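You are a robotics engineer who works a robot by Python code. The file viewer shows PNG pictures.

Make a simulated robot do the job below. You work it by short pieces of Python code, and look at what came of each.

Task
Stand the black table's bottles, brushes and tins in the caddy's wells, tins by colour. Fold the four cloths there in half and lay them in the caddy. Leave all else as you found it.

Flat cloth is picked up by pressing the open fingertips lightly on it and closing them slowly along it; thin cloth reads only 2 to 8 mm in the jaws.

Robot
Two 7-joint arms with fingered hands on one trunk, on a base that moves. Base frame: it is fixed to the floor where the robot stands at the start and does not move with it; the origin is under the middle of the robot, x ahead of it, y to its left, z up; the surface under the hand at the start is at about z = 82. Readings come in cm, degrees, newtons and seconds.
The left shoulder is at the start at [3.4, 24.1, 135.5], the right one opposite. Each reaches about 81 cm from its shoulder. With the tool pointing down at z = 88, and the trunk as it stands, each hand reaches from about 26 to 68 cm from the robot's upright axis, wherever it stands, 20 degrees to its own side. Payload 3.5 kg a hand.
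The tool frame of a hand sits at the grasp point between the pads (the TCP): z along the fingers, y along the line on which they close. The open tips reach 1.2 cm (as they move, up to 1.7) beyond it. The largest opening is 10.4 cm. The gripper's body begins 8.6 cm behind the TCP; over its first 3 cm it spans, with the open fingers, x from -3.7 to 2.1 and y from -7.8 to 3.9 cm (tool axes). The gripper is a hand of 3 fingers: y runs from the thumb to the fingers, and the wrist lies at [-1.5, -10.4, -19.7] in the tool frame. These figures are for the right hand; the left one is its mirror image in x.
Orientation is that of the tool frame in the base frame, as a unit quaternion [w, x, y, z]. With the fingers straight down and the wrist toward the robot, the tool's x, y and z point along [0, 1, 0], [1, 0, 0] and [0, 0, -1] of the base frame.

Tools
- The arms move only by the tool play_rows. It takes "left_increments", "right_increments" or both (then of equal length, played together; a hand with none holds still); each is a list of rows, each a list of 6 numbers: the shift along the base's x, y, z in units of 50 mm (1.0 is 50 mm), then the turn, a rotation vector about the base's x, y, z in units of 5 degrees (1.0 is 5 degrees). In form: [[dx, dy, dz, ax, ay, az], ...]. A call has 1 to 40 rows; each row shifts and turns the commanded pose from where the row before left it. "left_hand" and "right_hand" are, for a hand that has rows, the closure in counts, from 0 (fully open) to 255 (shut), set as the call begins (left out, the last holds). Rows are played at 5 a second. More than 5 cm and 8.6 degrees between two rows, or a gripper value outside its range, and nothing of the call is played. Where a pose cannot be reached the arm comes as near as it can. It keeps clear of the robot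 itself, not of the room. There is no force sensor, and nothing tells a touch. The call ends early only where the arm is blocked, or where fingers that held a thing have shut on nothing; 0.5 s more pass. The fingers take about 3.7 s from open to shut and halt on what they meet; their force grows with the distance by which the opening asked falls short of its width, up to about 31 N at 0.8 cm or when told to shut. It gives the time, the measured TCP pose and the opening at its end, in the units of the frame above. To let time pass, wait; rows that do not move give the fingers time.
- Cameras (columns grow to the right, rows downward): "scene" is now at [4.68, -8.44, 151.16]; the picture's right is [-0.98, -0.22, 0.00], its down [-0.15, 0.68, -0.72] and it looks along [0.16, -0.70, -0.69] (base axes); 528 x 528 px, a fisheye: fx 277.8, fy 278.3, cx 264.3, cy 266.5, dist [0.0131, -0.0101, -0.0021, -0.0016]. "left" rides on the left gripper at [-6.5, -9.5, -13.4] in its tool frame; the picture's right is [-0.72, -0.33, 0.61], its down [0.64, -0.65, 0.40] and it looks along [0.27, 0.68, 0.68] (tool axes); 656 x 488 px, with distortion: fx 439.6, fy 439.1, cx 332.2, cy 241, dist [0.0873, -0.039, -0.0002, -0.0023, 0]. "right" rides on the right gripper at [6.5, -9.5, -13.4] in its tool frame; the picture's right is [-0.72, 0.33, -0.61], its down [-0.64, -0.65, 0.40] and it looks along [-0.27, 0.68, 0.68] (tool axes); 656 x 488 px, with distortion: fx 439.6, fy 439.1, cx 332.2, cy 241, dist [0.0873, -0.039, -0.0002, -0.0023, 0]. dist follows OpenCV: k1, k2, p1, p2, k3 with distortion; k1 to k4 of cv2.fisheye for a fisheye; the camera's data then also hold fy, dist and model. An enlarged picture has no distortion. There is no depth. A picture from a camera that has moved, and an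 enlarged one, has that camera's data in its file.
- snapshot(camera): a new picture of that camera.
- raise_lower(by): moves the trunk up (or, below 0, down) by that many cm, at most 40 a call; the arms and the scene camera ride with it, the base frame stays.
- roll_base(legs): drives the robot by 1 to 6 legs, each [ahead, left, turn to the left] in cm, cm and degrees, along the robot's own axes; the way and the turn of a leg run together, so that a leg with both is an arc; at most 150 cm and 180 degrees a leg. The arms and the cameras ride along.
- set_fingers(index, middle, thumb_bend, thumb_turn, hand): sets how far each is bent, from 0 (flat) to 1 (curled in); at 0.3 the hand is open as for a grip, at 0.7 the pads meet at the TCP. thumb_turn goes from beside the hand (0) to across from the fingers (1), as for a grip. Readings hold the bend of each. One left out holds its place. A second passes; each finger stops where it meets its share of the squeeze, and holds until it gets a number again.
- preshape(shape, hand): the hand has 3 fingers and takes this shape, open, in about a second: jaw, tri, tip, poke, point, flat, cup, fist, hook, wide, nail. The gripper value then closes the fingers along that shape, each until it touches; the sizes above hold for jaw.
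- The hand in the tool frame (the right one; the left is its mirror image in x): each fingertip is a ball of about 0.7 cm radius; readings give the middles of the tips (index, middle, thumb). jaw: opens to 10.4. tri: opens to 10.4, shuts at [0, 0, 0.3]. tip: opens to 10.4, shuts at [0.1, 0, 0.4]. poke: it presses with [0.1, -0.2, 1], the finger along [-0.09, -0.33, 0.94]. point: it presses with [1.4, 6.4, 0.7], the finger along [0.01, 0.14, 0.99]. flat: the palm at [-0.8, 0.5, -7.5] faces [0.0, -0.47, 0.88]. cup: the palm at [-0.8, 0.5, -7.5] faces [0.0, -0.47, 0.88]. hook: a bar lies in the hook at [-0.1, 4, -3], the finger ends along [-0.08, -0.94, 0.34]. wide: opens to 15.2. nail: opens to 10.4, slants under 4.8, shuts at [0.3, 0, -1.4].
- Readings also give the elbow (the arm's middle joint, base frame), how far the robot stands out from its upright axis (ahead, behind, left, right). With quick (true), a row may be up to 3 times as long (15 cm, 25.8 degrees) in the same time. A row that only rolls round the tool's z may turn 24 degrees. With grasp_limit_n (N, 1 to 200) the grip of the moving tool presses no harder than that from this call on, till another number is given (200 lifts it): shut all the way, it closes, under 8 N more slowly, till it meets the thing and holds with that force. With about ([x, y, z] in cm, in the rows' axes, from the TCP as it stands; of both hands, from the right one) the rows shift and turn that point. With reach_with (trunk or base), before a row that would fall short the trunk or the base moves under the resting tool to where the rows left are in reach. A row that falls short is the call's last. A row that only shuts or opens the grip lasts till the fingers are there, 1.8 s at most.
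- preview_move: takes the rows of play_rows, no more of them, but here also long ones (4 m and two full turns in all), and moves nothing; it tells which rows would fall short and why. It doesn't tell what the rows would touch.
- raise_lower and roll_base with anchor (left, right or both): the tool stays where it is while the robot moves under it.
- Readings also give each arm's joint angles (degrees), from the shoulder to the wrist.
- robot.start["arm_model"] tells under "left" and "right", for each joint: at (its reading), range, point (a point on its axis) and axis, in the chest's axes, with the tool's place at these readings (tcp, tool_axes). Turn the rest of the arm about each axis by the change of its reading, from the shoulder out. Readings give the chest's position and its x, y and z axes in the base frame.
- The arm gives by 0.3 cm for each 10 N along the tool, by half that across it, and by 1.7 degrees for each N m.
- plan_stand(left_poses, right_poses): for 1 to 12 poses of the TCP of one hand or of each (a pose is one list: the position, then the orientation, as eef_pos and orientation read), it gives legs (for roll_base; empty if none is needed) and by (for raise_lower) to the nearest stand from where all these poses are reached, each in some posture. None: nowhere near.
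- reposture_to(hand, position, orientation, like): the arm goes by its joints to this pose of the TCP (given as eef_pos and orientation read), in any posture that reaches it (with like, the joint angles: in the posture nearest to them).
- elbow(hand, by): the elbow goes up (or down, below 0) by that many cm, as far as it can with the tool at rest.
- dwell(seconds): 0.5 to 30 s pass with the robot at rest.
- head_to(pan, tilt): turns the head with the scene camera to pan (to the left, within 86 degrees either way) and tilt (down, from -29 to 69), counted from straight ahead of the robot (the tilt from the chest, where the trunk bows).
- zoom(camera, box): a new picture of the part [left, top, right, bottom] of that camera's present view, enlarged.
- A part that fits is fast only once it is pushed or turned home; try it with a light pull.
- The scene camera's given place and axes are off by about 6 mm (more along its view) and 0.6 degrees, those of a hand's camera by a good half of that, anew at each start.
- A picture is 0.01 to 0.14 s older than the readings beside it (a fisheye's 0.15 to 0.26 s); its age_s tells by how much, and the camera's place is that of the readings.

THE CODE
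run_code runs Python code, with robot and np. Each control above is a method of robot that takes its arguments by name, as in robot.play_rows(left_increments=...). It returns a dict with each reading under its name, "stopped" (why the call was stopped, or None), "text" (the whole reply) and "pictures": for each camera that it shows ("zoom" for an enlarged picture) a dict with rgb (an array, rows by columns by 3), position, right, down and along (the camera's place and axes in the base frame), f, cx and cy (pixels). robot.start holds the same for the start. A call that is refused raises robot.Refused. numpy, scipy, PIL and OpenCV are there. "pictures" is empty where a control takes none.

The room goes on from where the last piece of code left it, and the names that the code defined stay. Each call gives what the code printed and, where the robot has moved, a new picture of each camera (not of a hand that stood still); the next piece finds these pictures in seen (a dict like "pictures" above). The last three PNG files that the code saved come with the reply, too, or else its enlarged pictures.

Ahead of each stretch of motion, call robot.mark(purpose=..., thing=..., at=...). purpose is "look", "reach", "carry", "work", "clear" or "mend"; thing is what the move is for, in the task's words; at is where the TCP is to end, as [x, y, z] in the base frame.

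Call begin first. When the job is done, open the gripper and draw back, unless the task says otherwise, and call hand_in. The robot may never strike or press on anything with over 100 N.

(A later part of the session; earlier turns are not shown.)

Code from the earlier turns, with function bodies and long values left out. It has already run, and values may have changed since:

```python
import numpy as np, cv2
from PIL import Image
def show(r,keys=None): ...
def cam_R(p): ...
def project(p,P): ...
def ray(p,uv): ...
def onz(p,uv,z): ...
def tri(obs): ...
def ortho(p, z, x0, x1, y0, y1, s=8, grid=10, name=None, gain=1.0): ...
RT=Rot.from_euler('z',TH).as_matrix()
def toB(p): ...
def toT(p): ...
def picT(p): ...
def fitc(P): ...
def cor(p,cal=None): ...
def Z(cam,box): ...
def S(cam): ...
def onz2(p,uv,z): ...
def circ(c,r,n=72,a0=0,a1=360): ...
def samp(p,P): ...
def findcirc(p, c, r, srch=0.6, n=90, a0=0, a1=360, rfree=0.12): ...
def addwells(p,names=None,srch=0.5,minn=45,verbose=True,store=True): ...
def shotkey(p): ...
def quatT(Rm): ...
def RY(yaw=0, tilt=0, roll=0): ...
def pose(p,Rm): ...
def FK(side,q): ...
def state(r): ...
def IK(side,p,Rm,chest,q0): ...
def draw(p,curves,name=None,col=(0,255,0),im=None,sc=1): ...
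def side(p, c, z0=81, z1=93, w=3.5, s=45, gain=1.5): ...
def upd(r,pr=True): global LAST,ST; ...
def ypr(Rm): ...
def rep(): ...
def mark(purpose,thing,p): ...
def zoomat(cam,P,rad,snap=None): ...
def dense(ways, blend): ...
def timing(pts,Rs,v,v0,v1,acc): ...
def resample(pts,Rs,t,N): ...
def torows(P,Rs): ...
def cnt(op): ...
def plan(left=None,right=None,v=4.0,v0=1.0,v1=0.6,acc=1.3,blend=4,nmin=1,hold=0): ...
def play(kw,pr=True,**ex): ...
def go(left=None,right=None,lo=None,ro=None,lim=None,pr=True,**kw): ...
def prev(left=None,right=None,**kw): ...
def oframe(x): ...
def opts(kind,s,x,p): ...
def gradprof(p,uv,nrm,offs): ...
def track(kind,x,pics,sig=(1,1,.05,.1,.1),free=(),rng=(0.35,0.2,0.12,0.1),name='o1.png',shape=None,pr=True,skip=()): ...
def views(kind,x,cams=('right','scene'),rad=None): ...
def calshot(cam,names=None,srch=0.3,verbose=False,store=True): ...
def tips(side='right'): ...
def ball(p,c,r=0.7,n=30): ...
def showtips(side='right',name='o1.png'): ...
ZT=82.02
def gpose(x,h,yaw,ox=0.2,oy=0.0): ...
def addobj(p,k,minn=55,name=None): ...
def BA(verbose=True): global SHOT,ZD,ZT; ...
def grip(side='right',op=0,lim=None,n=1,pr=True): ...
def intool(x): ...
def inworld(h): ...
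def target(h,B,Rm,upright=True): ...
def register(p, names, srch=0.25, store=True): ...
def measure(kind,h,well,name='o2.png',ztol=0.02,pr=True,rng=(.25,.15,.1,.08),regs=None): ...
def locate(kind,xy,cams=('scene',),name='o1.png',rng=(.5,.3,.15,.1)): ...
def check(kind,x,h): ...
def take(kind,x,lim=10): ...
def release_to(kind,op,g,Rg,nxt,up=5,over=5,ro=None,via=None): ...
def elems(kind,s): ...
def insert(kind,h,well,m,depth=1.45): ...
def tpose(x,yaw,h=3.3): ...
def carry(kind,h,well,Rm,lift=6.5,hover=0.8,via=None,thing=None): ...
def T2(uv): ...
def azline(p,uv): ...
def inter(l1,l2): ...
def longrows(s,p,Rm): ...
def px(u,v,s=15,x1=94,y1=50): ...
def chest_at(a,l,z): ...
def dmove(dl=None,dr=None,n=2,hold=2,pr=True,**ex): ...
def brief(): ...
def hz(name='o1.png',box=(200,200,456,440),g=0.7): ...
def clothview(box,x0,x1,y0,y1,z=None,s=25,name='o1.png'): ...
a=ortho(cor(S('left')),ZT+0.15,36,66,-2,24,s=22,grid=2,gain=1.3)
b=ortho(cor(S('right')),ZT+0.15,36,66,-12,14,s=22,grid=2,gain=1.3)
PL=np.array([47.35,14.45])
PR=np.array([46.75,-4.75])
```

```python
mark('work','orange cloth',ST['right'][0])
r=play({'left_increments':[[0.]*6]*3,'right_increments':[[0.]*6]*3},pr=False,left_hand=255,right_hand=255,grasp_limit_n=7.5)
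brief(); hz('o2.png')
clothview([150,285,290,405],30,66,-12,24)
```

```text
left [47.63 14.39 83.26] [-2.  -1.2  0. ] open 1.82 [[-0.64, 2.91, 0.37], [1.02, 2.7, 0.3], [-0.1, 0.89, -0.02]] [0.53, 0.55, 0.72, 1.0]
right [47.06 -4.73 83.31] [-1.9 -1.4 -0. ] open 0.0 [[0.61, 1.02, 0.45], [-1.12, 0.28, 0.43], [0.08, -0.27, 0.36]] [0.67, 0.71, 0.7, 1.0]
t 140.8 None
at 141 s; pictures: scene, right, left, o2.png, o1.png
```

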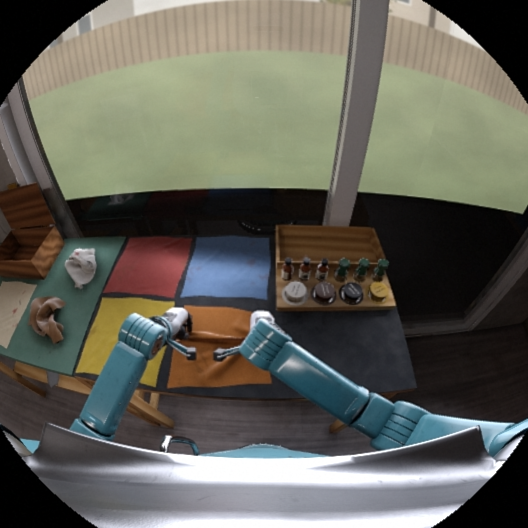

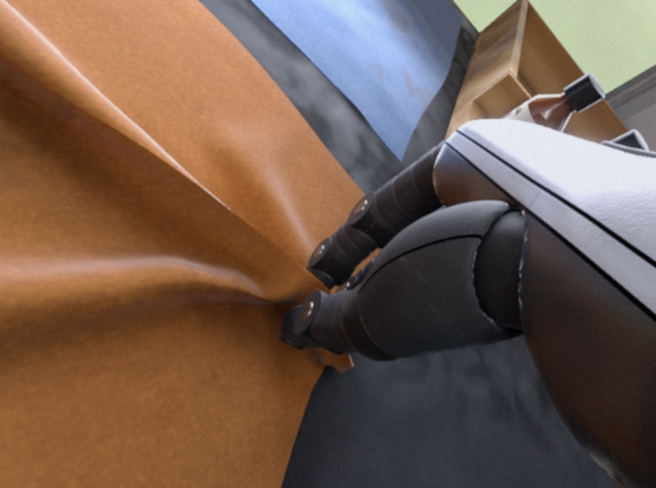

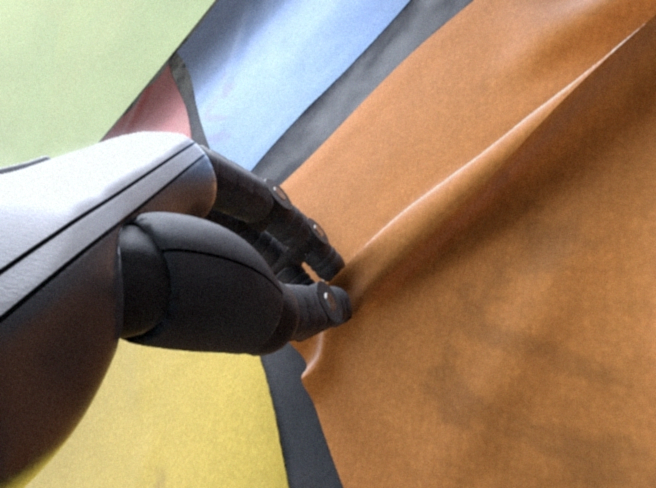

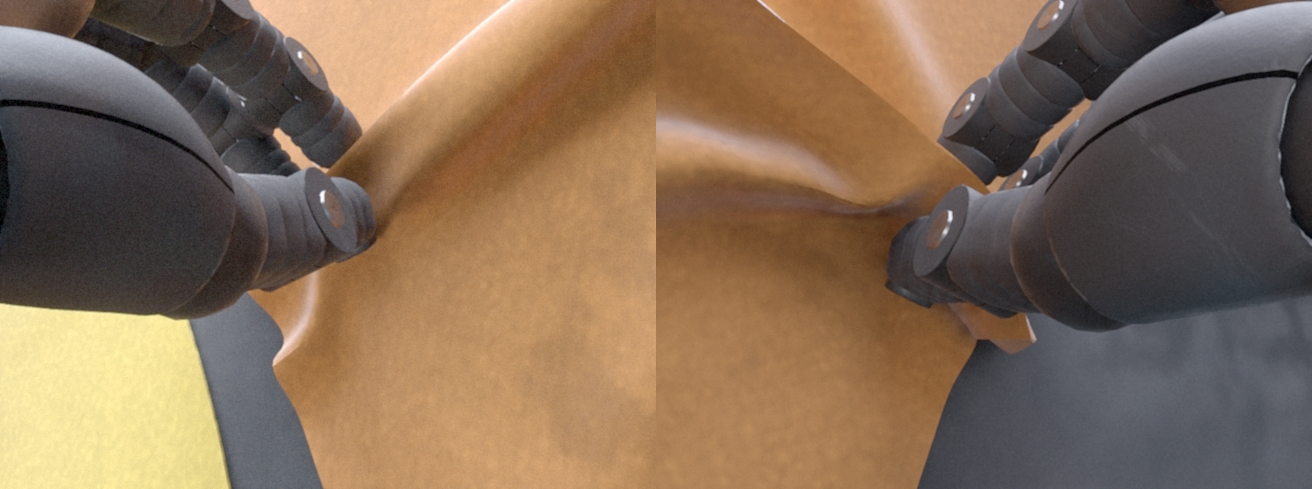

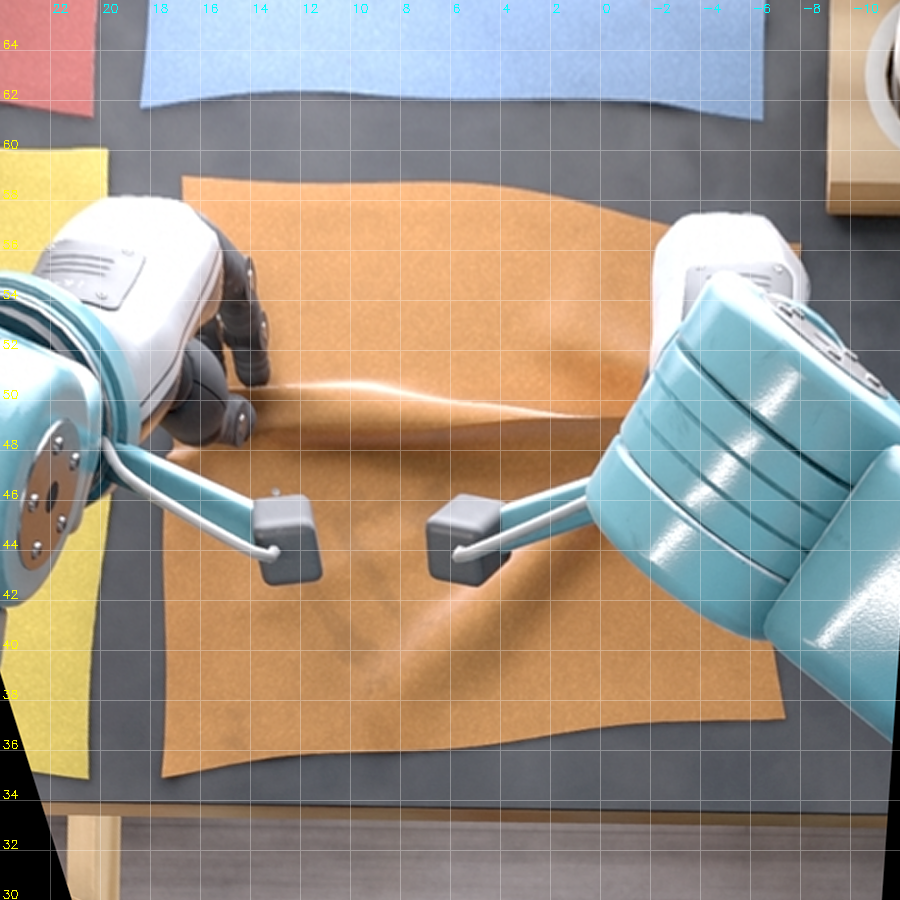

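```python
PL=np.array([46.95,14.4])
mark('mend','orange cloth',np.r_[PL,83])
p,Rm=ST['left']
go(left=[(p+[0,0,1.3],Rm),(np.r_[PL,84.2],RY(-2,0.9))],v=0.5,v1=.3,blend=.4,lo=8.0,nmin=14,pr=False,lim=12)
brief()
go(left=[np.r_[PL,82.95]],v=0.5,v0=.4,v1=.25,hold=2,pr=False)
brief(); hz('o2.png',box=(180,170,460,470))
clothview([150,285,290,405],30,66,-12,24)
```

```text
left [46.69 14.38 83.79] [-1.9 -0.2  0.1] open 8.05 [[-0.59, 4.71, 0.43], [1.14, 4.8, 0.44], [0.01, -4.8, 0.3]] [0.39, 0.39, 0.39, 0.99]
right [47.03 -4.73 83.31] [-1.9 -1.5  0. ] open 0.0 [[0.61, 1.02, 0.45], [-1.12, 0.28, 0.43], [0.08, -0.27, 0.36]] [0.67, 0.71, 0.7, 1.0]
t 143.8 None
left [46.97 14.4  83.16] [-1.9  0.1  0.2] open 7.98 [[-0.65, 4.68, 0.36], [1.15, 4.65, 0.27], [0.01, -4.8, 0.3]] [0.39, 0.4, 0.39, 0.99]
right [47.02 -4.72 83.31] [-1.9 -1.4 -0. ] open 0.0 [[0.61, 1.02, 0.45], [-1.12, 0.28, 0.43], [0.08, -0.27, 0.36]] [0.67, 0.71, 0.7, 1.0]
t 144.7 None
at 145 s; pictures: scene, left, o2.png, o1.png
```

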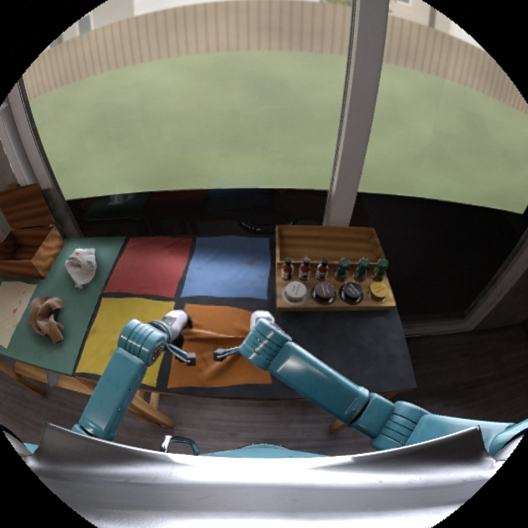

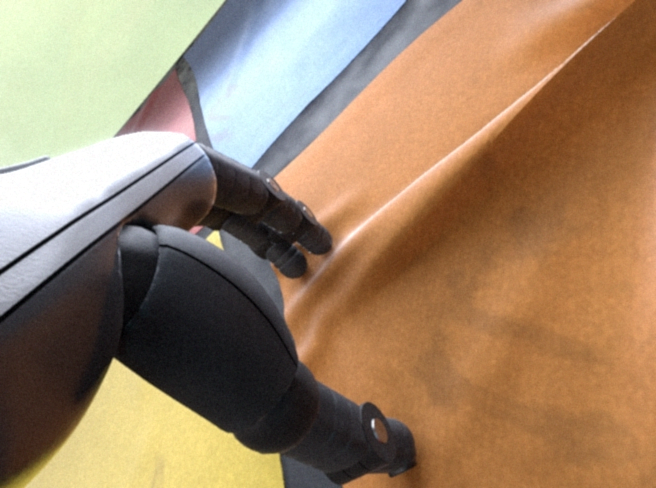

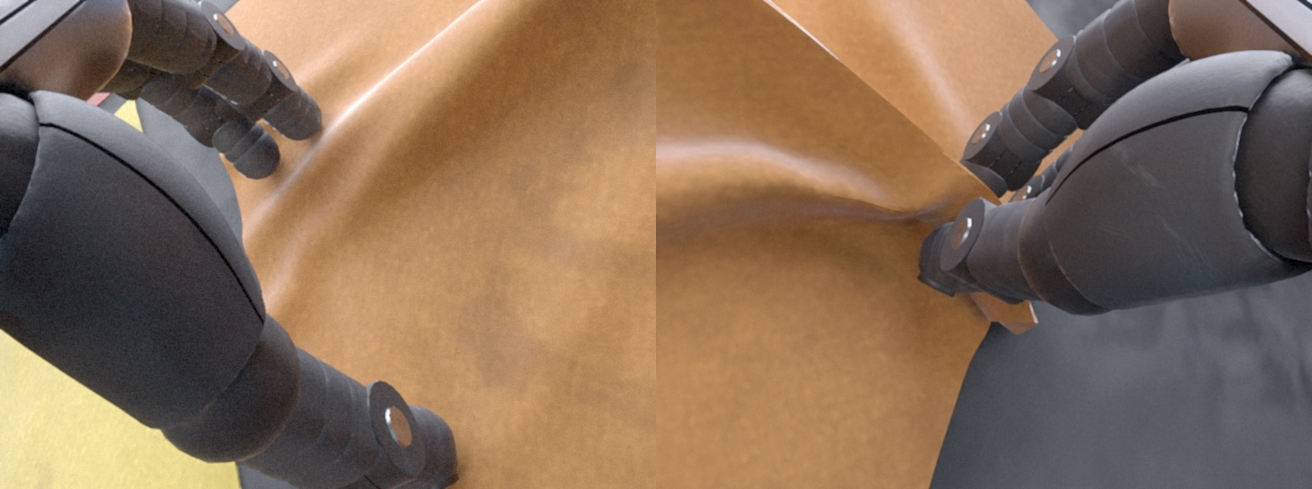

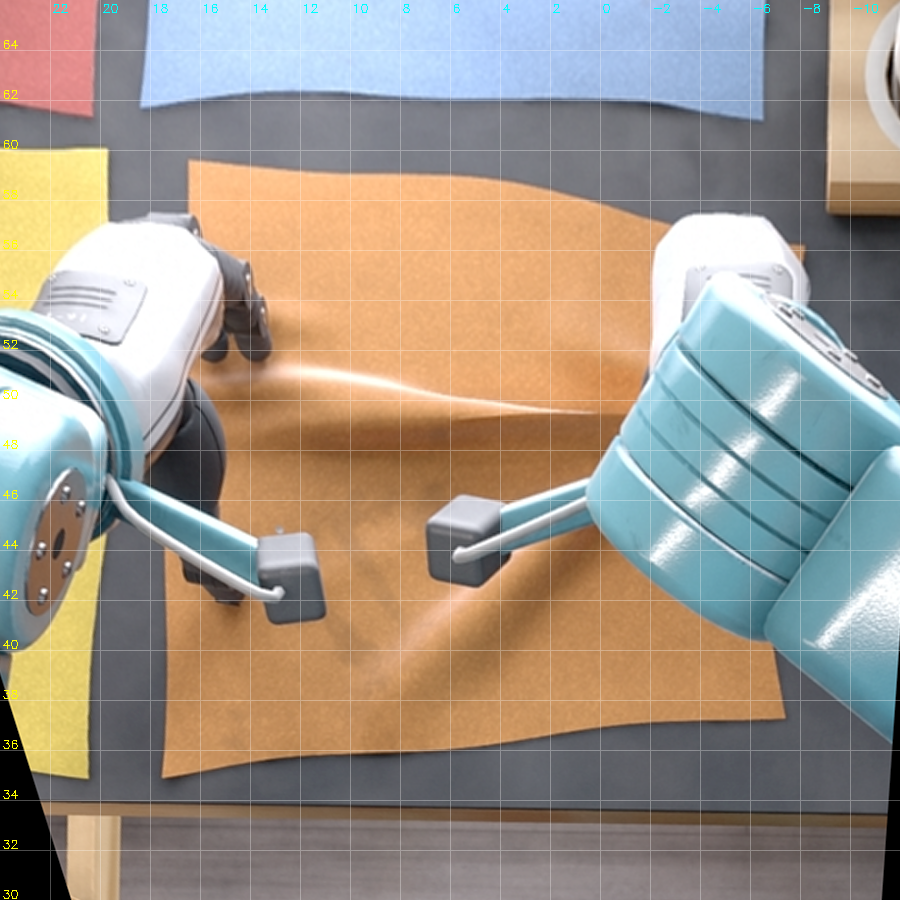

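```python
def tiltrows(side,deg,n,dz=0,first=0):
    ax=ST[side][1][:,0]*-1.0   # positive tilt turns about minus tool x
    w=(ax@RT.T)/5
    rows=[[0,0,dz/n/5]+list(w*deg/n)]*n
    if first: rows=[[0,0,0]+list(w*first)]+rows
    return [[float(v) for v in r] for r in rows]
mark('work','orange cloth',ST['left'][0])
play({'left_increments':tiltrows('left',0.7,7,first=0.8)},pr=False,left_hand=cnt(4.0),grasp_limit_n=12)
brief()
clothview([150,285,290,405],30,66,-12,24)
```

```text
left [46.91 14.37 83.2 ] [-2.1  1.4 -0.2] open 2.9 [[-0.62, 1.68, 0.38], [1.14, 1.88, 0.27], [0.01, -2.16, 0.23]] [0.63, 0.61, 0.57, 1.0]
right [46.99 -4.72 83.31] [-1.9 -1.4 -0. ] open 0.0 [[0.61, 1.02, 0.45], [-1.12, 0.28, 0.43], [0.08, -0.27, 0.36]] [0.67, 0.71, 0.7, 1.0]
t 146.8 None
at 147 s; pictures: scene, left, o1.png
```

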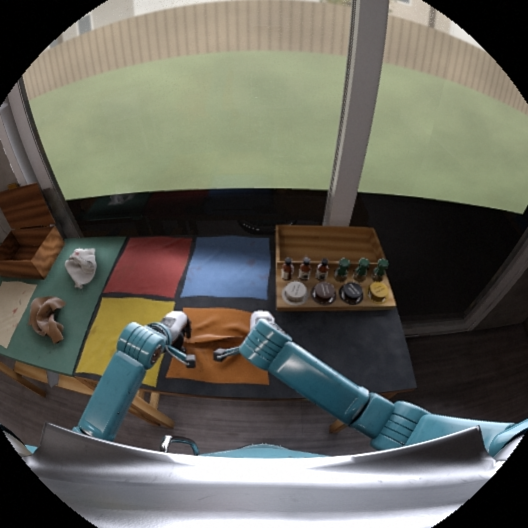

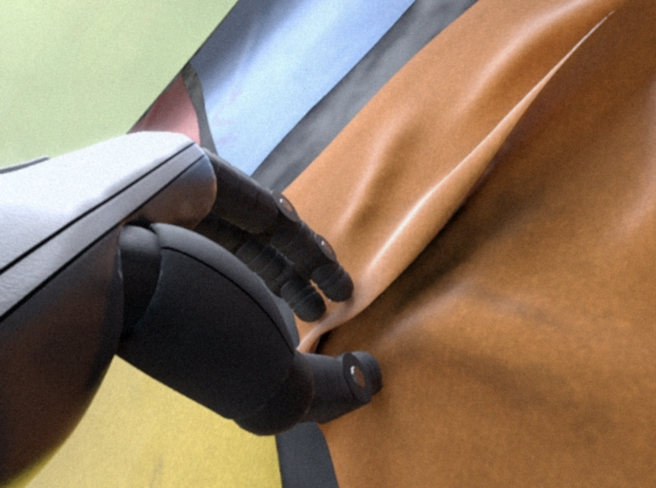

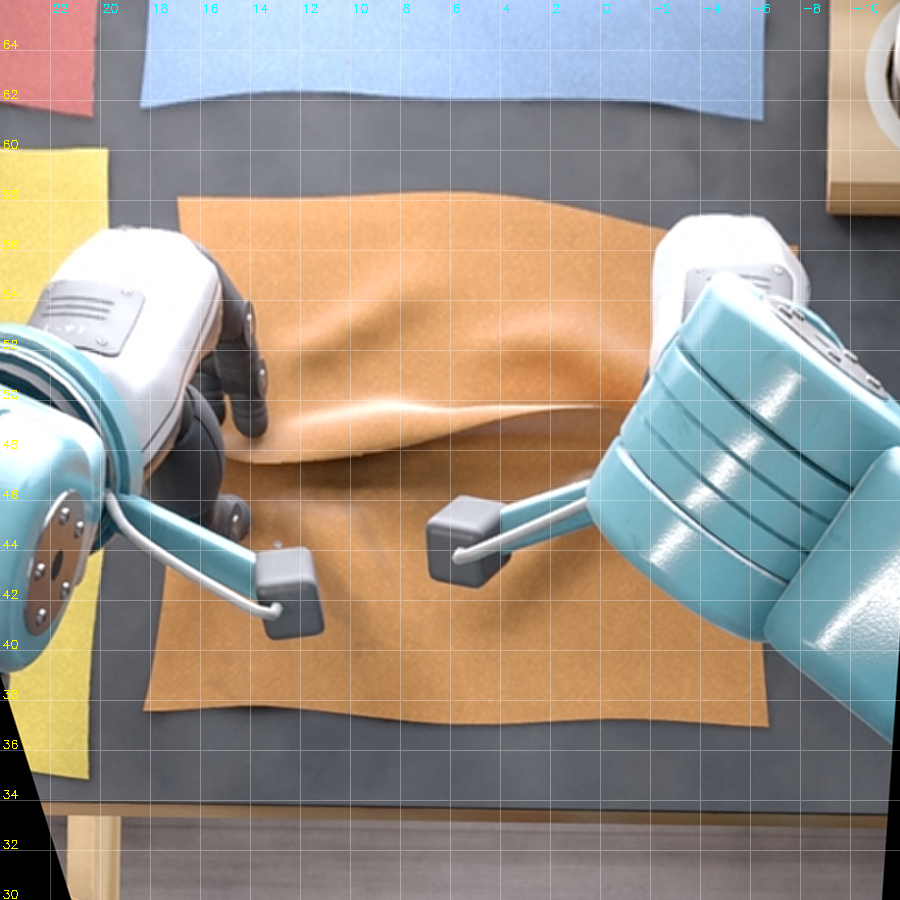

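```python
play({'left_increments':tiltrows('left',0.3,4)+[[0.]*6]*2},pr=False,left_hand=255,grasp_limit_n=12)
brief()
clothview([150,285,290,405],30,66,-12,24)
dmove([0,0,4.2],[0,0,4.3],n=5,hold=1,left_hand=255,right_hand=255,grasp_limit_n=12)
hz('o2.png')
```

```text
left [47.03 14.41 83.16] [-2.1  2.  -0.3] open 0.91 [[-0.65, 0.8, 0.25], [1.09, 0.76, 0.32], [-0.22, -0.67, 0.08]] [0.7, 0.7, 0.66, 1.0]
right [47.01 -4.73 83.3 ] [-1.9 -1.5  0. ] open 0.0 [[0.61, 1.02, 0.45], [-1.12, 0.28, 0.43], [0.08, -0.27, 0.36]] [0.67, 0.71, 0.7, 1.0]
t 148.6 None
left [46.9  14.41 87.19] [-2.1  1.7 -0.2] open 0.28 [[-0.69, 0.47, 0.31], [0.89, 0.46, 0.36], [-0.12, -0.67, 0.09]] [0.71, 0.71, 0.68, 1.0]
right [46.73 -4.76 87.22] [-1.9 -1.9  0. ] open 0.0 [[0.61, 1.02, 0.45], [-1.15, 0.2, 0.39], [0.15, -0.31, 0.47]] [0.68, 0.71, 0.7, 1.0]
t 150.1 None
at 150 s; pictures: scene, right, left, o1.png, o2.png
```

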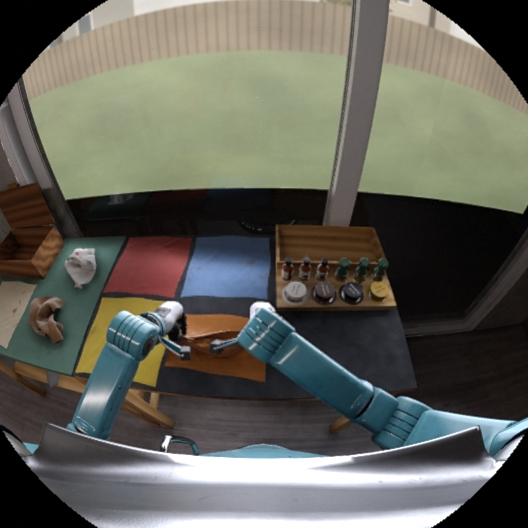

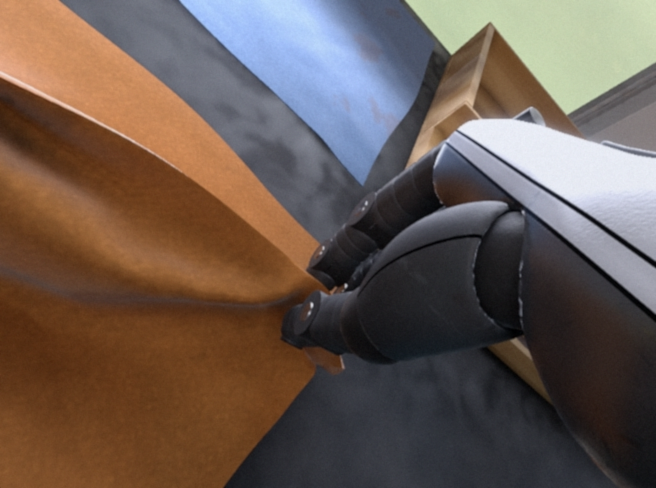

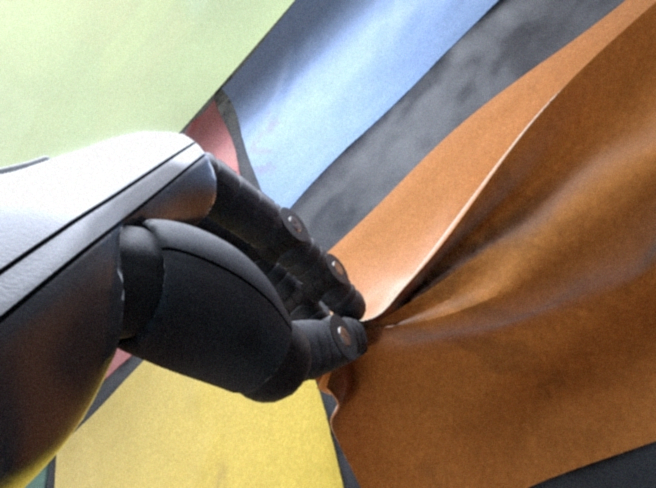

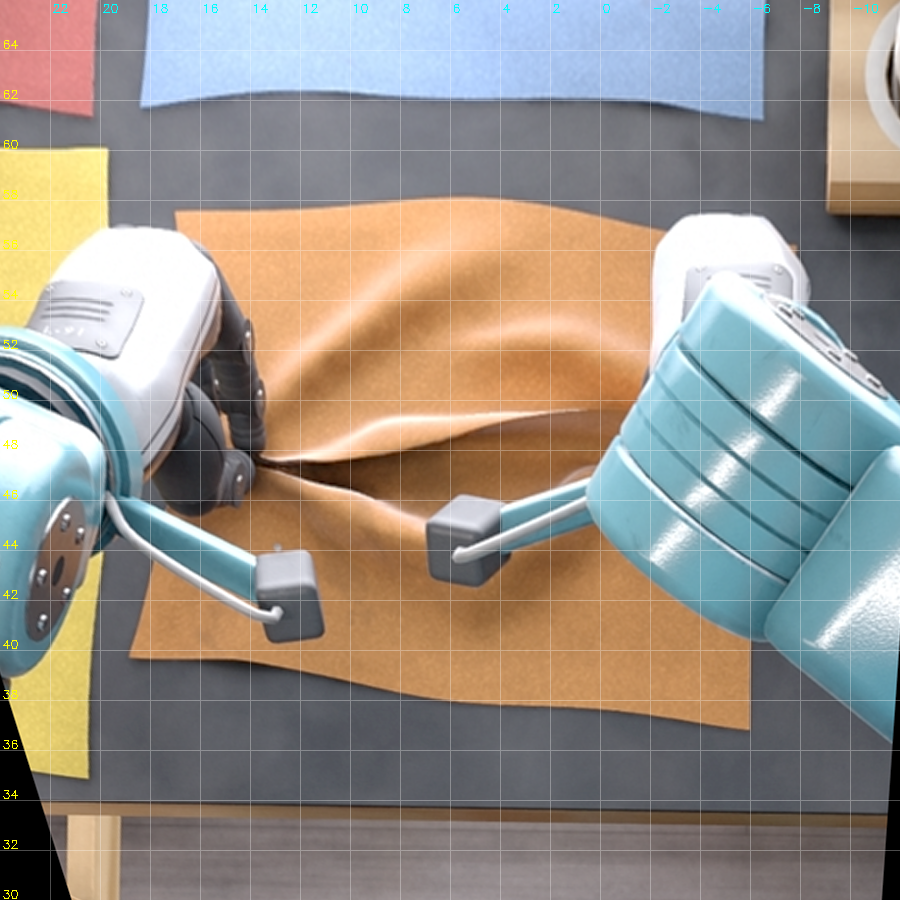

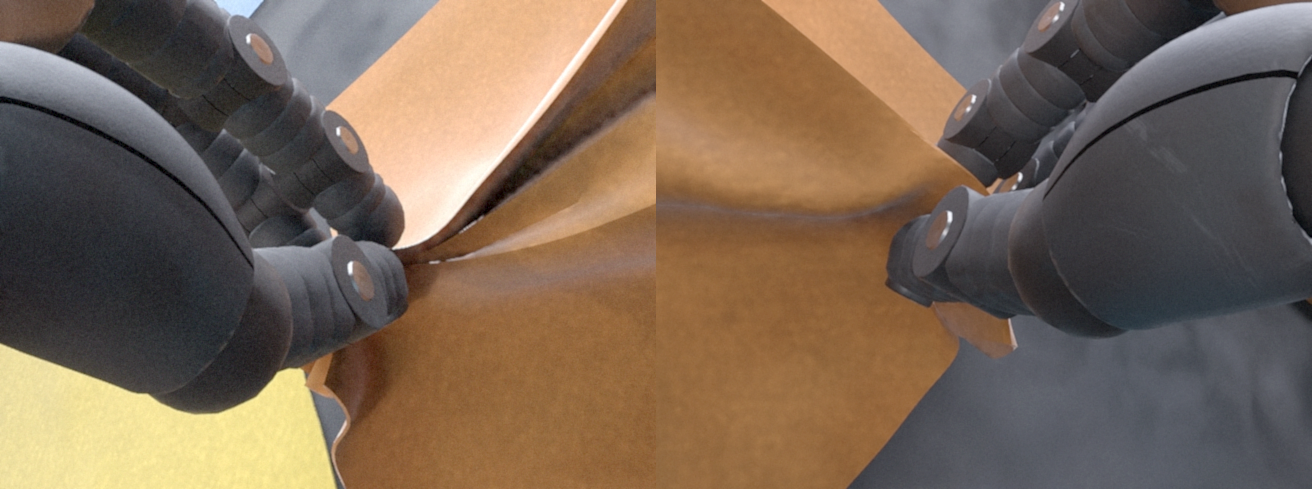

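```python
mark('mend','orange cloth',np.r_[PL,83])
dmove([0,0,-4.15],[0,0,-3.9],n=6,hold=1)
play({'left_increments':tiltrows('left',-0.5,8)+[[0.]*6]*3},pr=False,left_hand=cnt(6.0))
brief()
clothview([150,285,290,405],30,66,-12,24)
hz('o2.png',box=(180,170,460,470))
```

```text
left [47.05 14.37 83.26] [-2.1  2.  -0.3] open 0.28 [[-0.69, 0.47, 0.31], [0.89, 0.46, 0.36], [-0.12, -0.67, 0.09]] [0.71, 0.71, 0.68, 1.0]
right [46.8  -4.73 83.33] [-1.9 -1.9  0. ] open 0.0 [[0.61, 1.02, 0.45], [-1.15, 0.2, 0.39], [0.15, -0.31, 0.47]] [0.68, 0.71, 0.7, 1.0]
t 151.9 None
left [46.83 14.39 83.27] [-1.9  0.9 -0.3] open 4.44 [[-0.61, 2.72, 0.47], [1.16, 2.78, 0.35], [0.0, -3.24, 0.32]] [0.55, 0.54, 0.53, 1.0]
right [46.76 -4.74 83.33] [-1.9 -1.9  0. ] open 0.0 [[0.61, 1.02, 0.45], [-1.15, 0.2, 0.39], [0.15, -0.31, 0.47]] [0.68, 0.71, 0.7, 1.0]
t 154.6 None
at 155 s; pictures: scene, right, left, o1.png, o2.png
```

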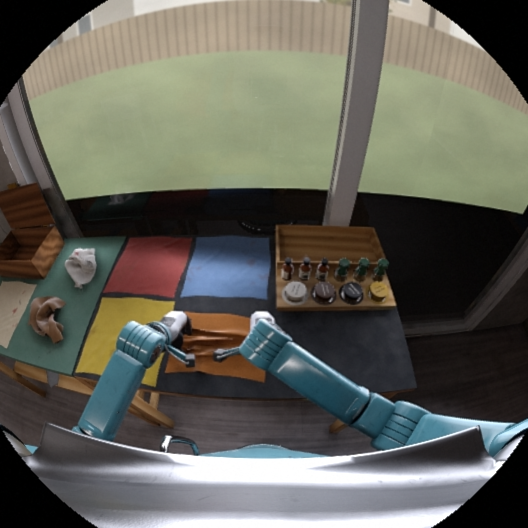

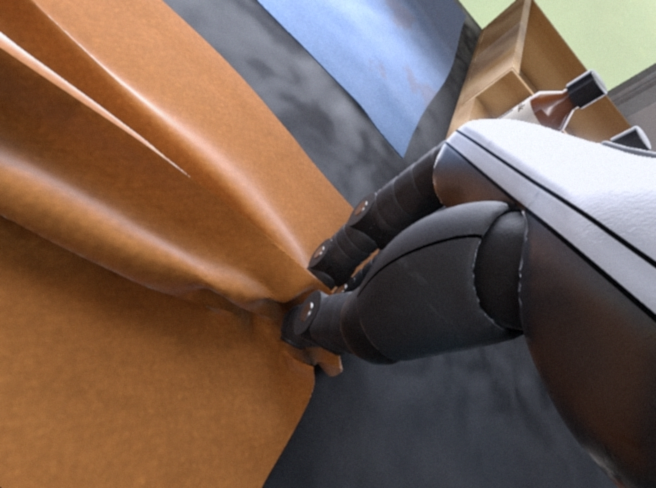

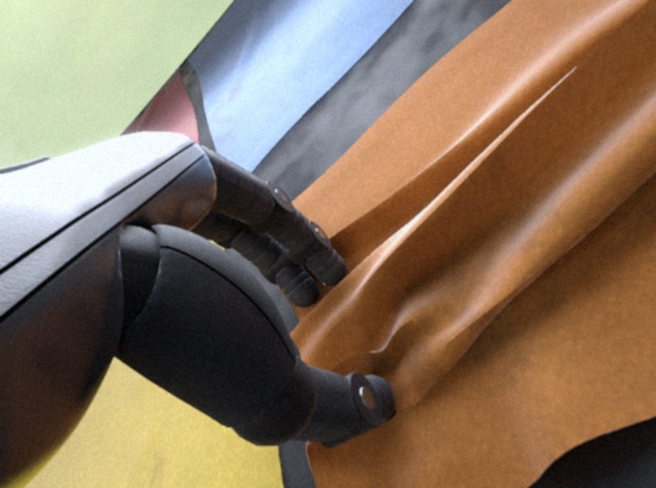

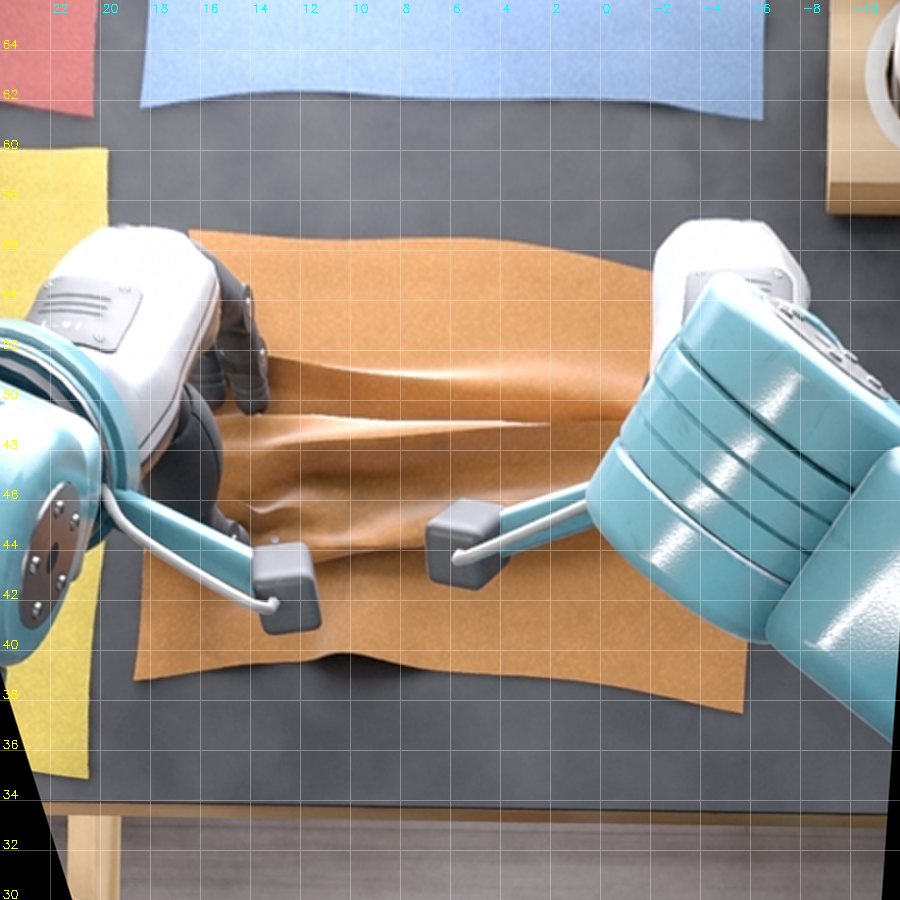

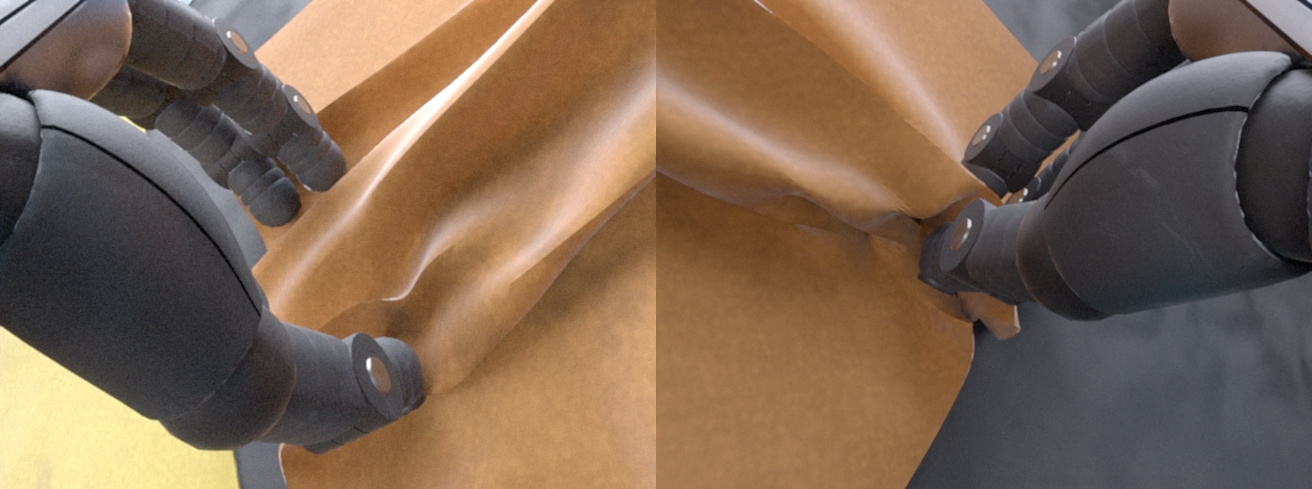

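```python
dmove([0.35,0,1.5],None,n=2,hold=0,pr=False)
play({'left_increments':[list(np.array([0.25,0,0])@RT.T/5)+tiltrows('left',0.9,2)[0][3:]]*2+[[0.]*6]*2},pr=False,left_hand=cnt(2.7))
brief(); hz('o3.png',box=(180,170,460,470))
dmove([0,0,-1.48],None,n=3,hold=1)
hz('o2.png',box=(180,170,460,470))
clothview([150,285,290,405],30,66,-12,24)
```

```text
left [47.71 14.43 84.54] [-2.1  1.9 -0.2] open 2.9 [[-0.61, 1.8, 0.23], [1.12, 2.1, 0.29], [-0.06, -1.91, 0.22]] [0.62, 0.6, 0.6, 1.0]
right [46.78 -4.74 83.32] [-1.9 -1.9  0. ] open 0.0 [[0.61, 1.02, 0.45], [-1.15, 0.2, 0.39], [0.15, -0.31, 0.47]] [0.68, 0.71, 0.7, 1.0]
t 156.8 None
left [47.76 14.42 83.31] [-2.1  2.1 -0.2] open 2.62 [[-0.58, 1.97, 0.39], [1.12, 2.01, 0.42], [0.17, -2.22, 0.25]] [0.59, 0.59, 0.6, 1.0]
right [46.78 -4.74 83.32] [-1.9 -1.9  0. ] open 0.0 [[0.61, 1.02, 0.45], [-1.15, 0.2, 0.39], [0.15, -0.31, 0.47]] [0.68, 0.71, 0.7, 1.0]
t 158.1 None
at 158 s; pictures: scene, left, o3.png, o2.png, o1.png
```

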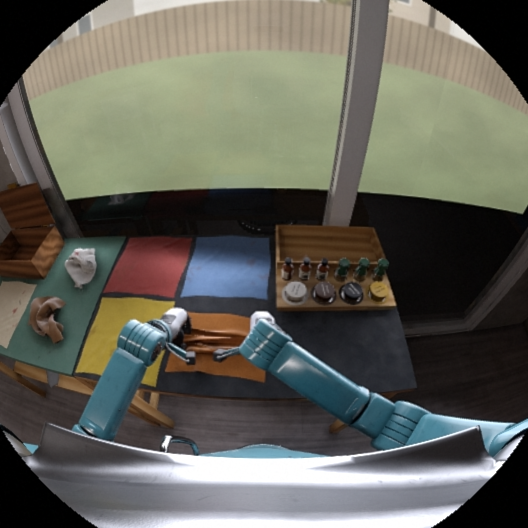

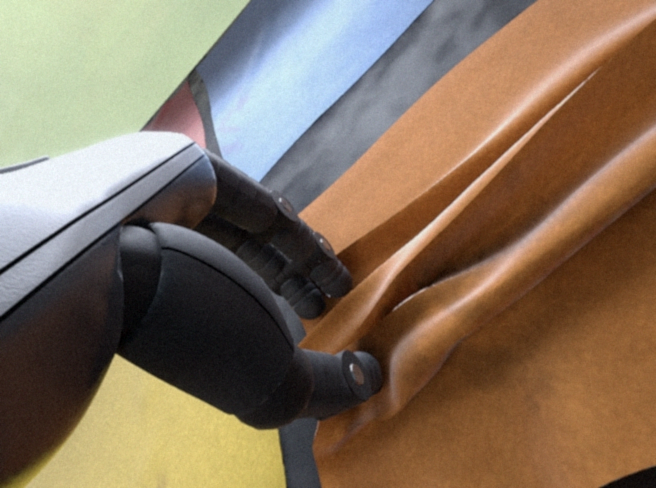

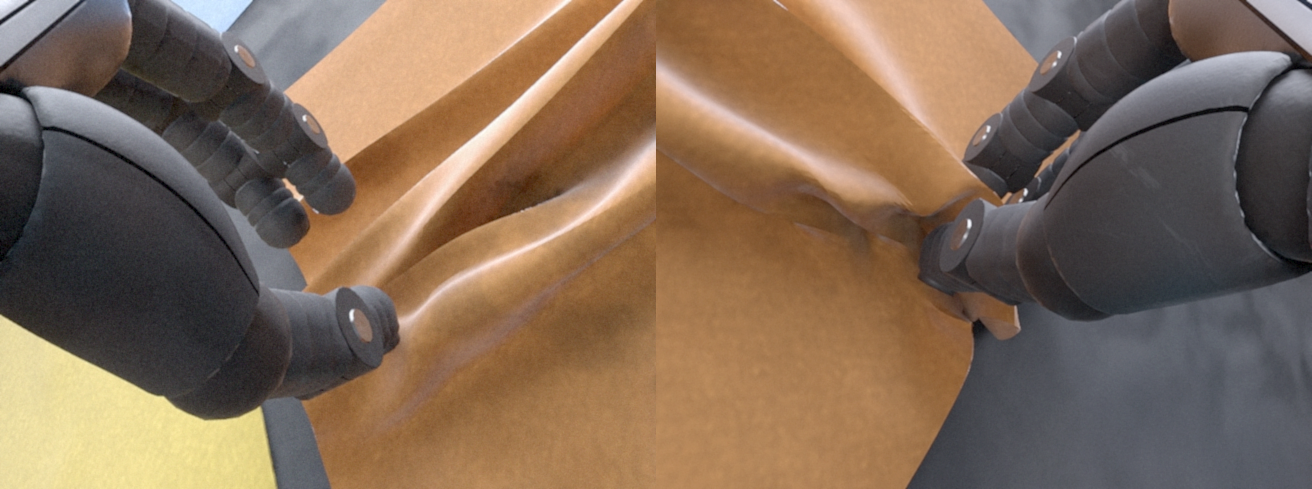

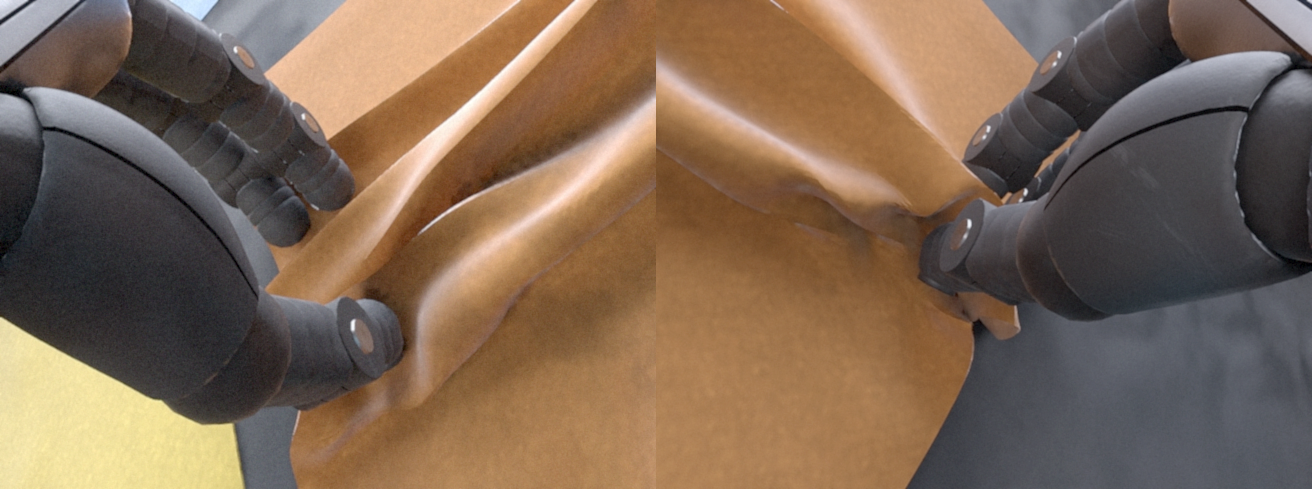

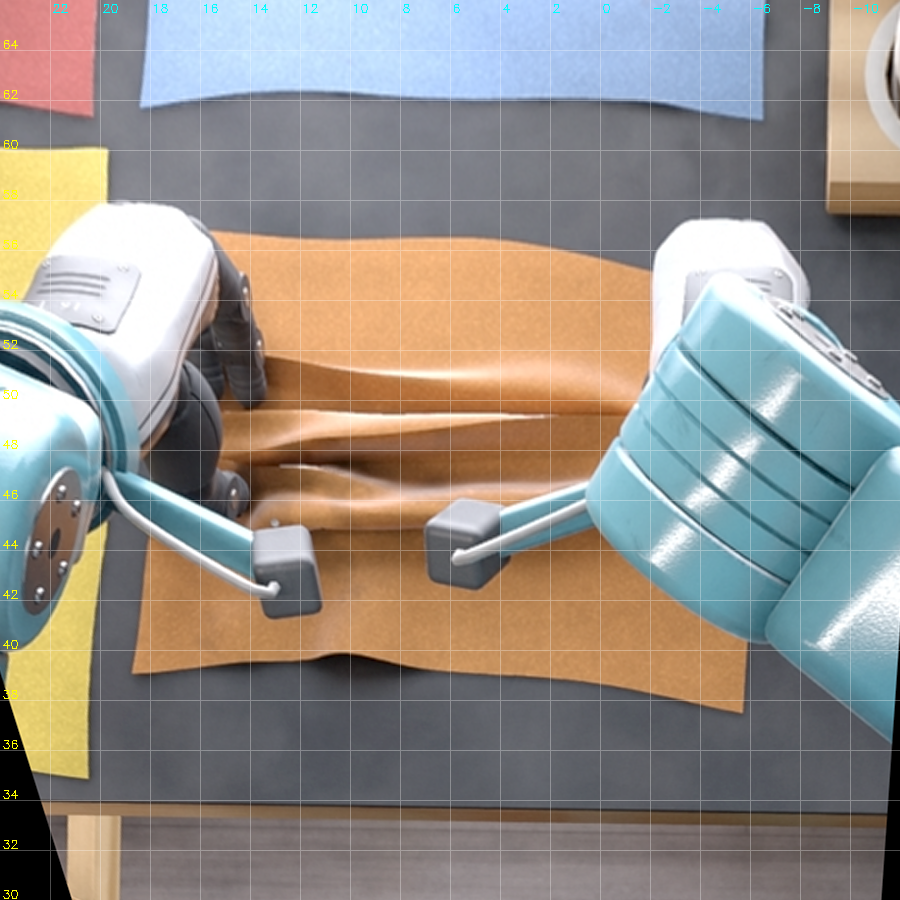

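```python
mark('work','orange cloth',[51,-4.7,98])
play({'left_increments':[[0.]*6]*3},pr=False,left_hand=255,grasp_limit_n=12); brief()
pl,pr_=ST['left'][0],ST['right'][0]
L=[(pl+[0,0,8],RY(-2,4)),(np.array([52,pl[1],98.5]),RY(-1,10))]; Rr=[(pr_+[0,0,8],RY(-2,2)),(np.array([51.7,pr_[1],98.5]),RY(-1,10))]
kw=plan(L,Rr,v=1.6,v0=.6,v1=.5,hold=3); t=robot.preview_move(**kw)['text']; print(t.split('\n')[0])
if 'short' not in t:
    play(kw,left_hand=255,right_hand=255,grasp_limit_n=12); brief()
    z=Z('scene',[130,270,310,420]); Image.fromarray((255*(cv2.resize(z['rgb'],None,fx=1.7,fy=1.7,interpolation=cv2.INTER_CUBIC)/255.)**0.7).astype(np.uint8)).save('o1.png')
```

```text
left [47.7  14.37 83.3 ] [-2.1  2.  -0.4] open 0.0 [[-0.6, 0.14, 0.33], [1.05, 0.04, 0.29], [0.15, -1.22, 0.32]] [0.71, 0.72, 0.67, 1.0]
right [46.75 -4.75 83.33] [-1.9 -1.9  0. ] open 0.0 [[0.61, 1.02, 0.45], [-1.15, 0.2, 0.39], [0.15, -0.31, 0.47]] [0.68, 0.71, 0.7, 1.0]
t 160.3 None
every row is in reach
t 163.4 stopped: None
  left [52.04 14.43 98.23] [-1.3 10.3  0.2] open 0.0 elbow [ 16.  26. 102.] [11.4, 16.5, -16.0, 123.9, 2.6, -81.6, 21.4]
  right [51.7  -4.76 98.45] [-1.2  9.9  0.1] open 0.0 elbow [ 24. -27. 104.] [30.0, 0.5, -51.0, 105.7, -15.9, -92.6, 49.4]
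  chest [  7.45  -5.35 130.58] pitch 3.5 base [ 5.2 -5.6] -20.8 out [50.0, 24.0, 38.0, 31.0]
left [52.04 14.43 98.23] [-1.3 10.3  0.2] open 0.0 [[-0.61, 0.11, 0.39], [1.18, 0.08, 0.35], [0.07, -1.07, 0.28]] [0.71, 0.72, 0.68, 1.0]
right [51.7  -4.76 98.45] [-1.2  9.9  0.1] open 0.0 [[0.61, 1.02, 0.45], [-1.15, 0.2, 0.39], [0.15, -0.31, 0.47]] [0.68, 0.71, 0.7, 1.0]
t 163.4 None
at 164 s; pictures: scene, right, left, o1.png
```

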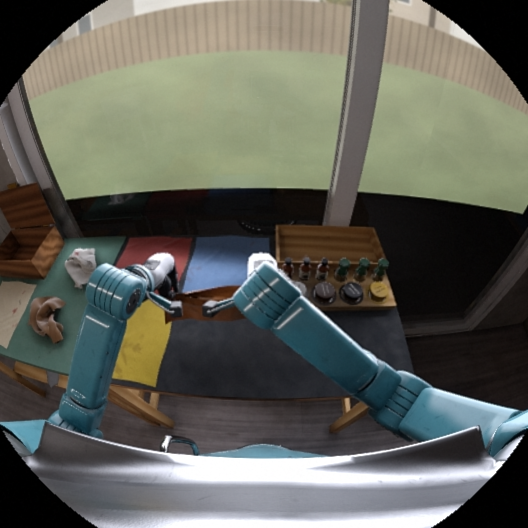

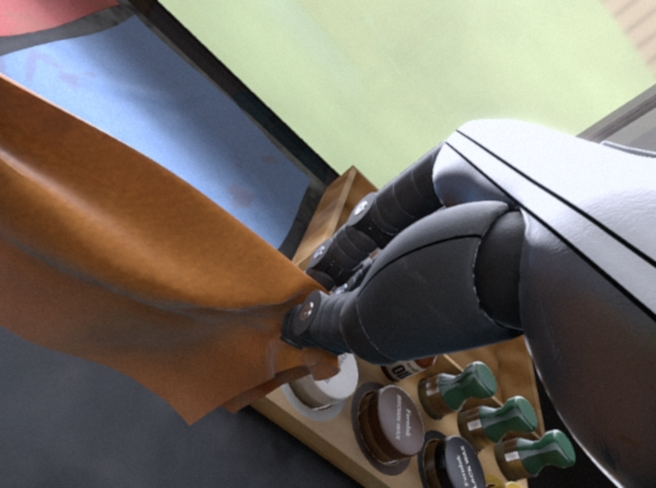

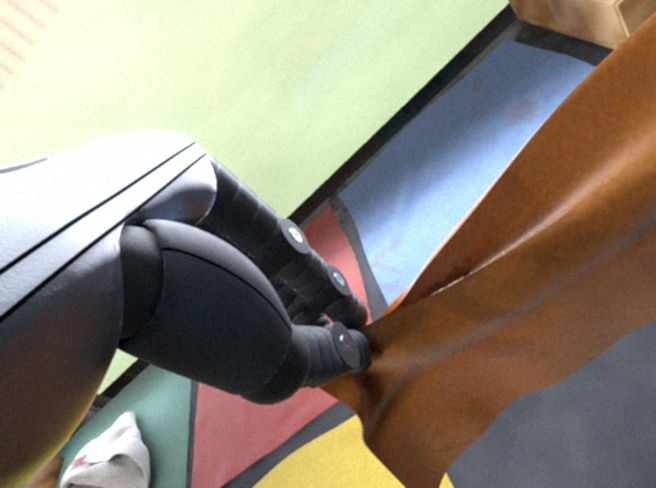

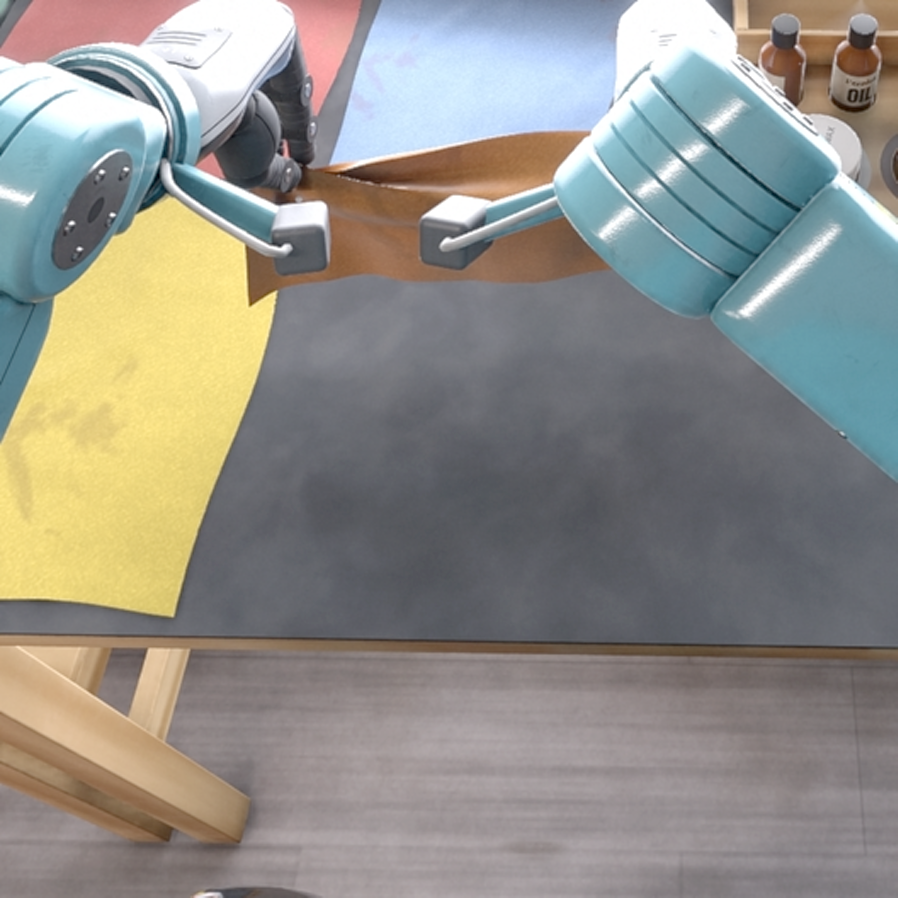

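```python
def ona(p,uv,a):
    d=ray(p,uv); o=np.array(p['position']); return np.round(o+d*((a-o[0])/d[:,0])[:,None],1)
sl,sr=cor(S('left')),cor(S('right')); q=cor(z)
for a in (50,51,52):
    print(a,'scene',ona(q,np.array([(249,307),(370,274),(480,282),(600,270)])/1.7,a).tolist())
    print('   right',ona(sr,[(191,425),(100,373),(0,327),(232,412)],a).tolist())
    print('   left',ona(sl,[(443,480),(520,398),(650,322)],a).tolist())
hz('o2.png',box=(120,240,420,470))
```

```text
50 scene [[50.0, 19.1, 86.6], [50.0, 11.5, 90.2], [50.0, 5.6, 89.3], [50.0, -1.1, 90.6]]
   right [[50.0, -5.0, 90.2], [50.0, -0.4, 90.0], [50.0, 3.7, 89.0], [50.0, -5.5, 93.0]]
   left [[50.0, 17.5, 87.8], [50.0, 11.6, 90.1], [50.0, 5.6, 89.4]]
51 scene [[51.0, 19.8, 84.8], [51.0, 12.0, 88.5], [51.0, 5.9, 87.6], [51.0, -1.0, 88.9]]
   right [[51.0, -5.7, 88.2], [51.0, -0.6, 87.9], [51.0, 3.9, 86.9], [51.0, -6.2, 91.2]]
   left [[51.0, 18.4, 85.6], [51.0, 12.0, 88.1], [51.0, 5.4, 87.3]]
52 scene [[52.0, 20.5, 83.0], [52.0, 12.5, 86.8], [52.0, 6.2, 85.9], [52.0, -0.8, 87.3]]
   right [[52.0, -6.3, 86.1], [52.0, -0.8, 85.8], [52.0, 4.2, 84.7], [52.0, -6.9, 89.4]]
   left [[52.0, 19.4, 83.4], [52.0, 12.3, 86.1], [52.0, 5.1, 85.3]]
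at 164 s; pictures: o2.png
```

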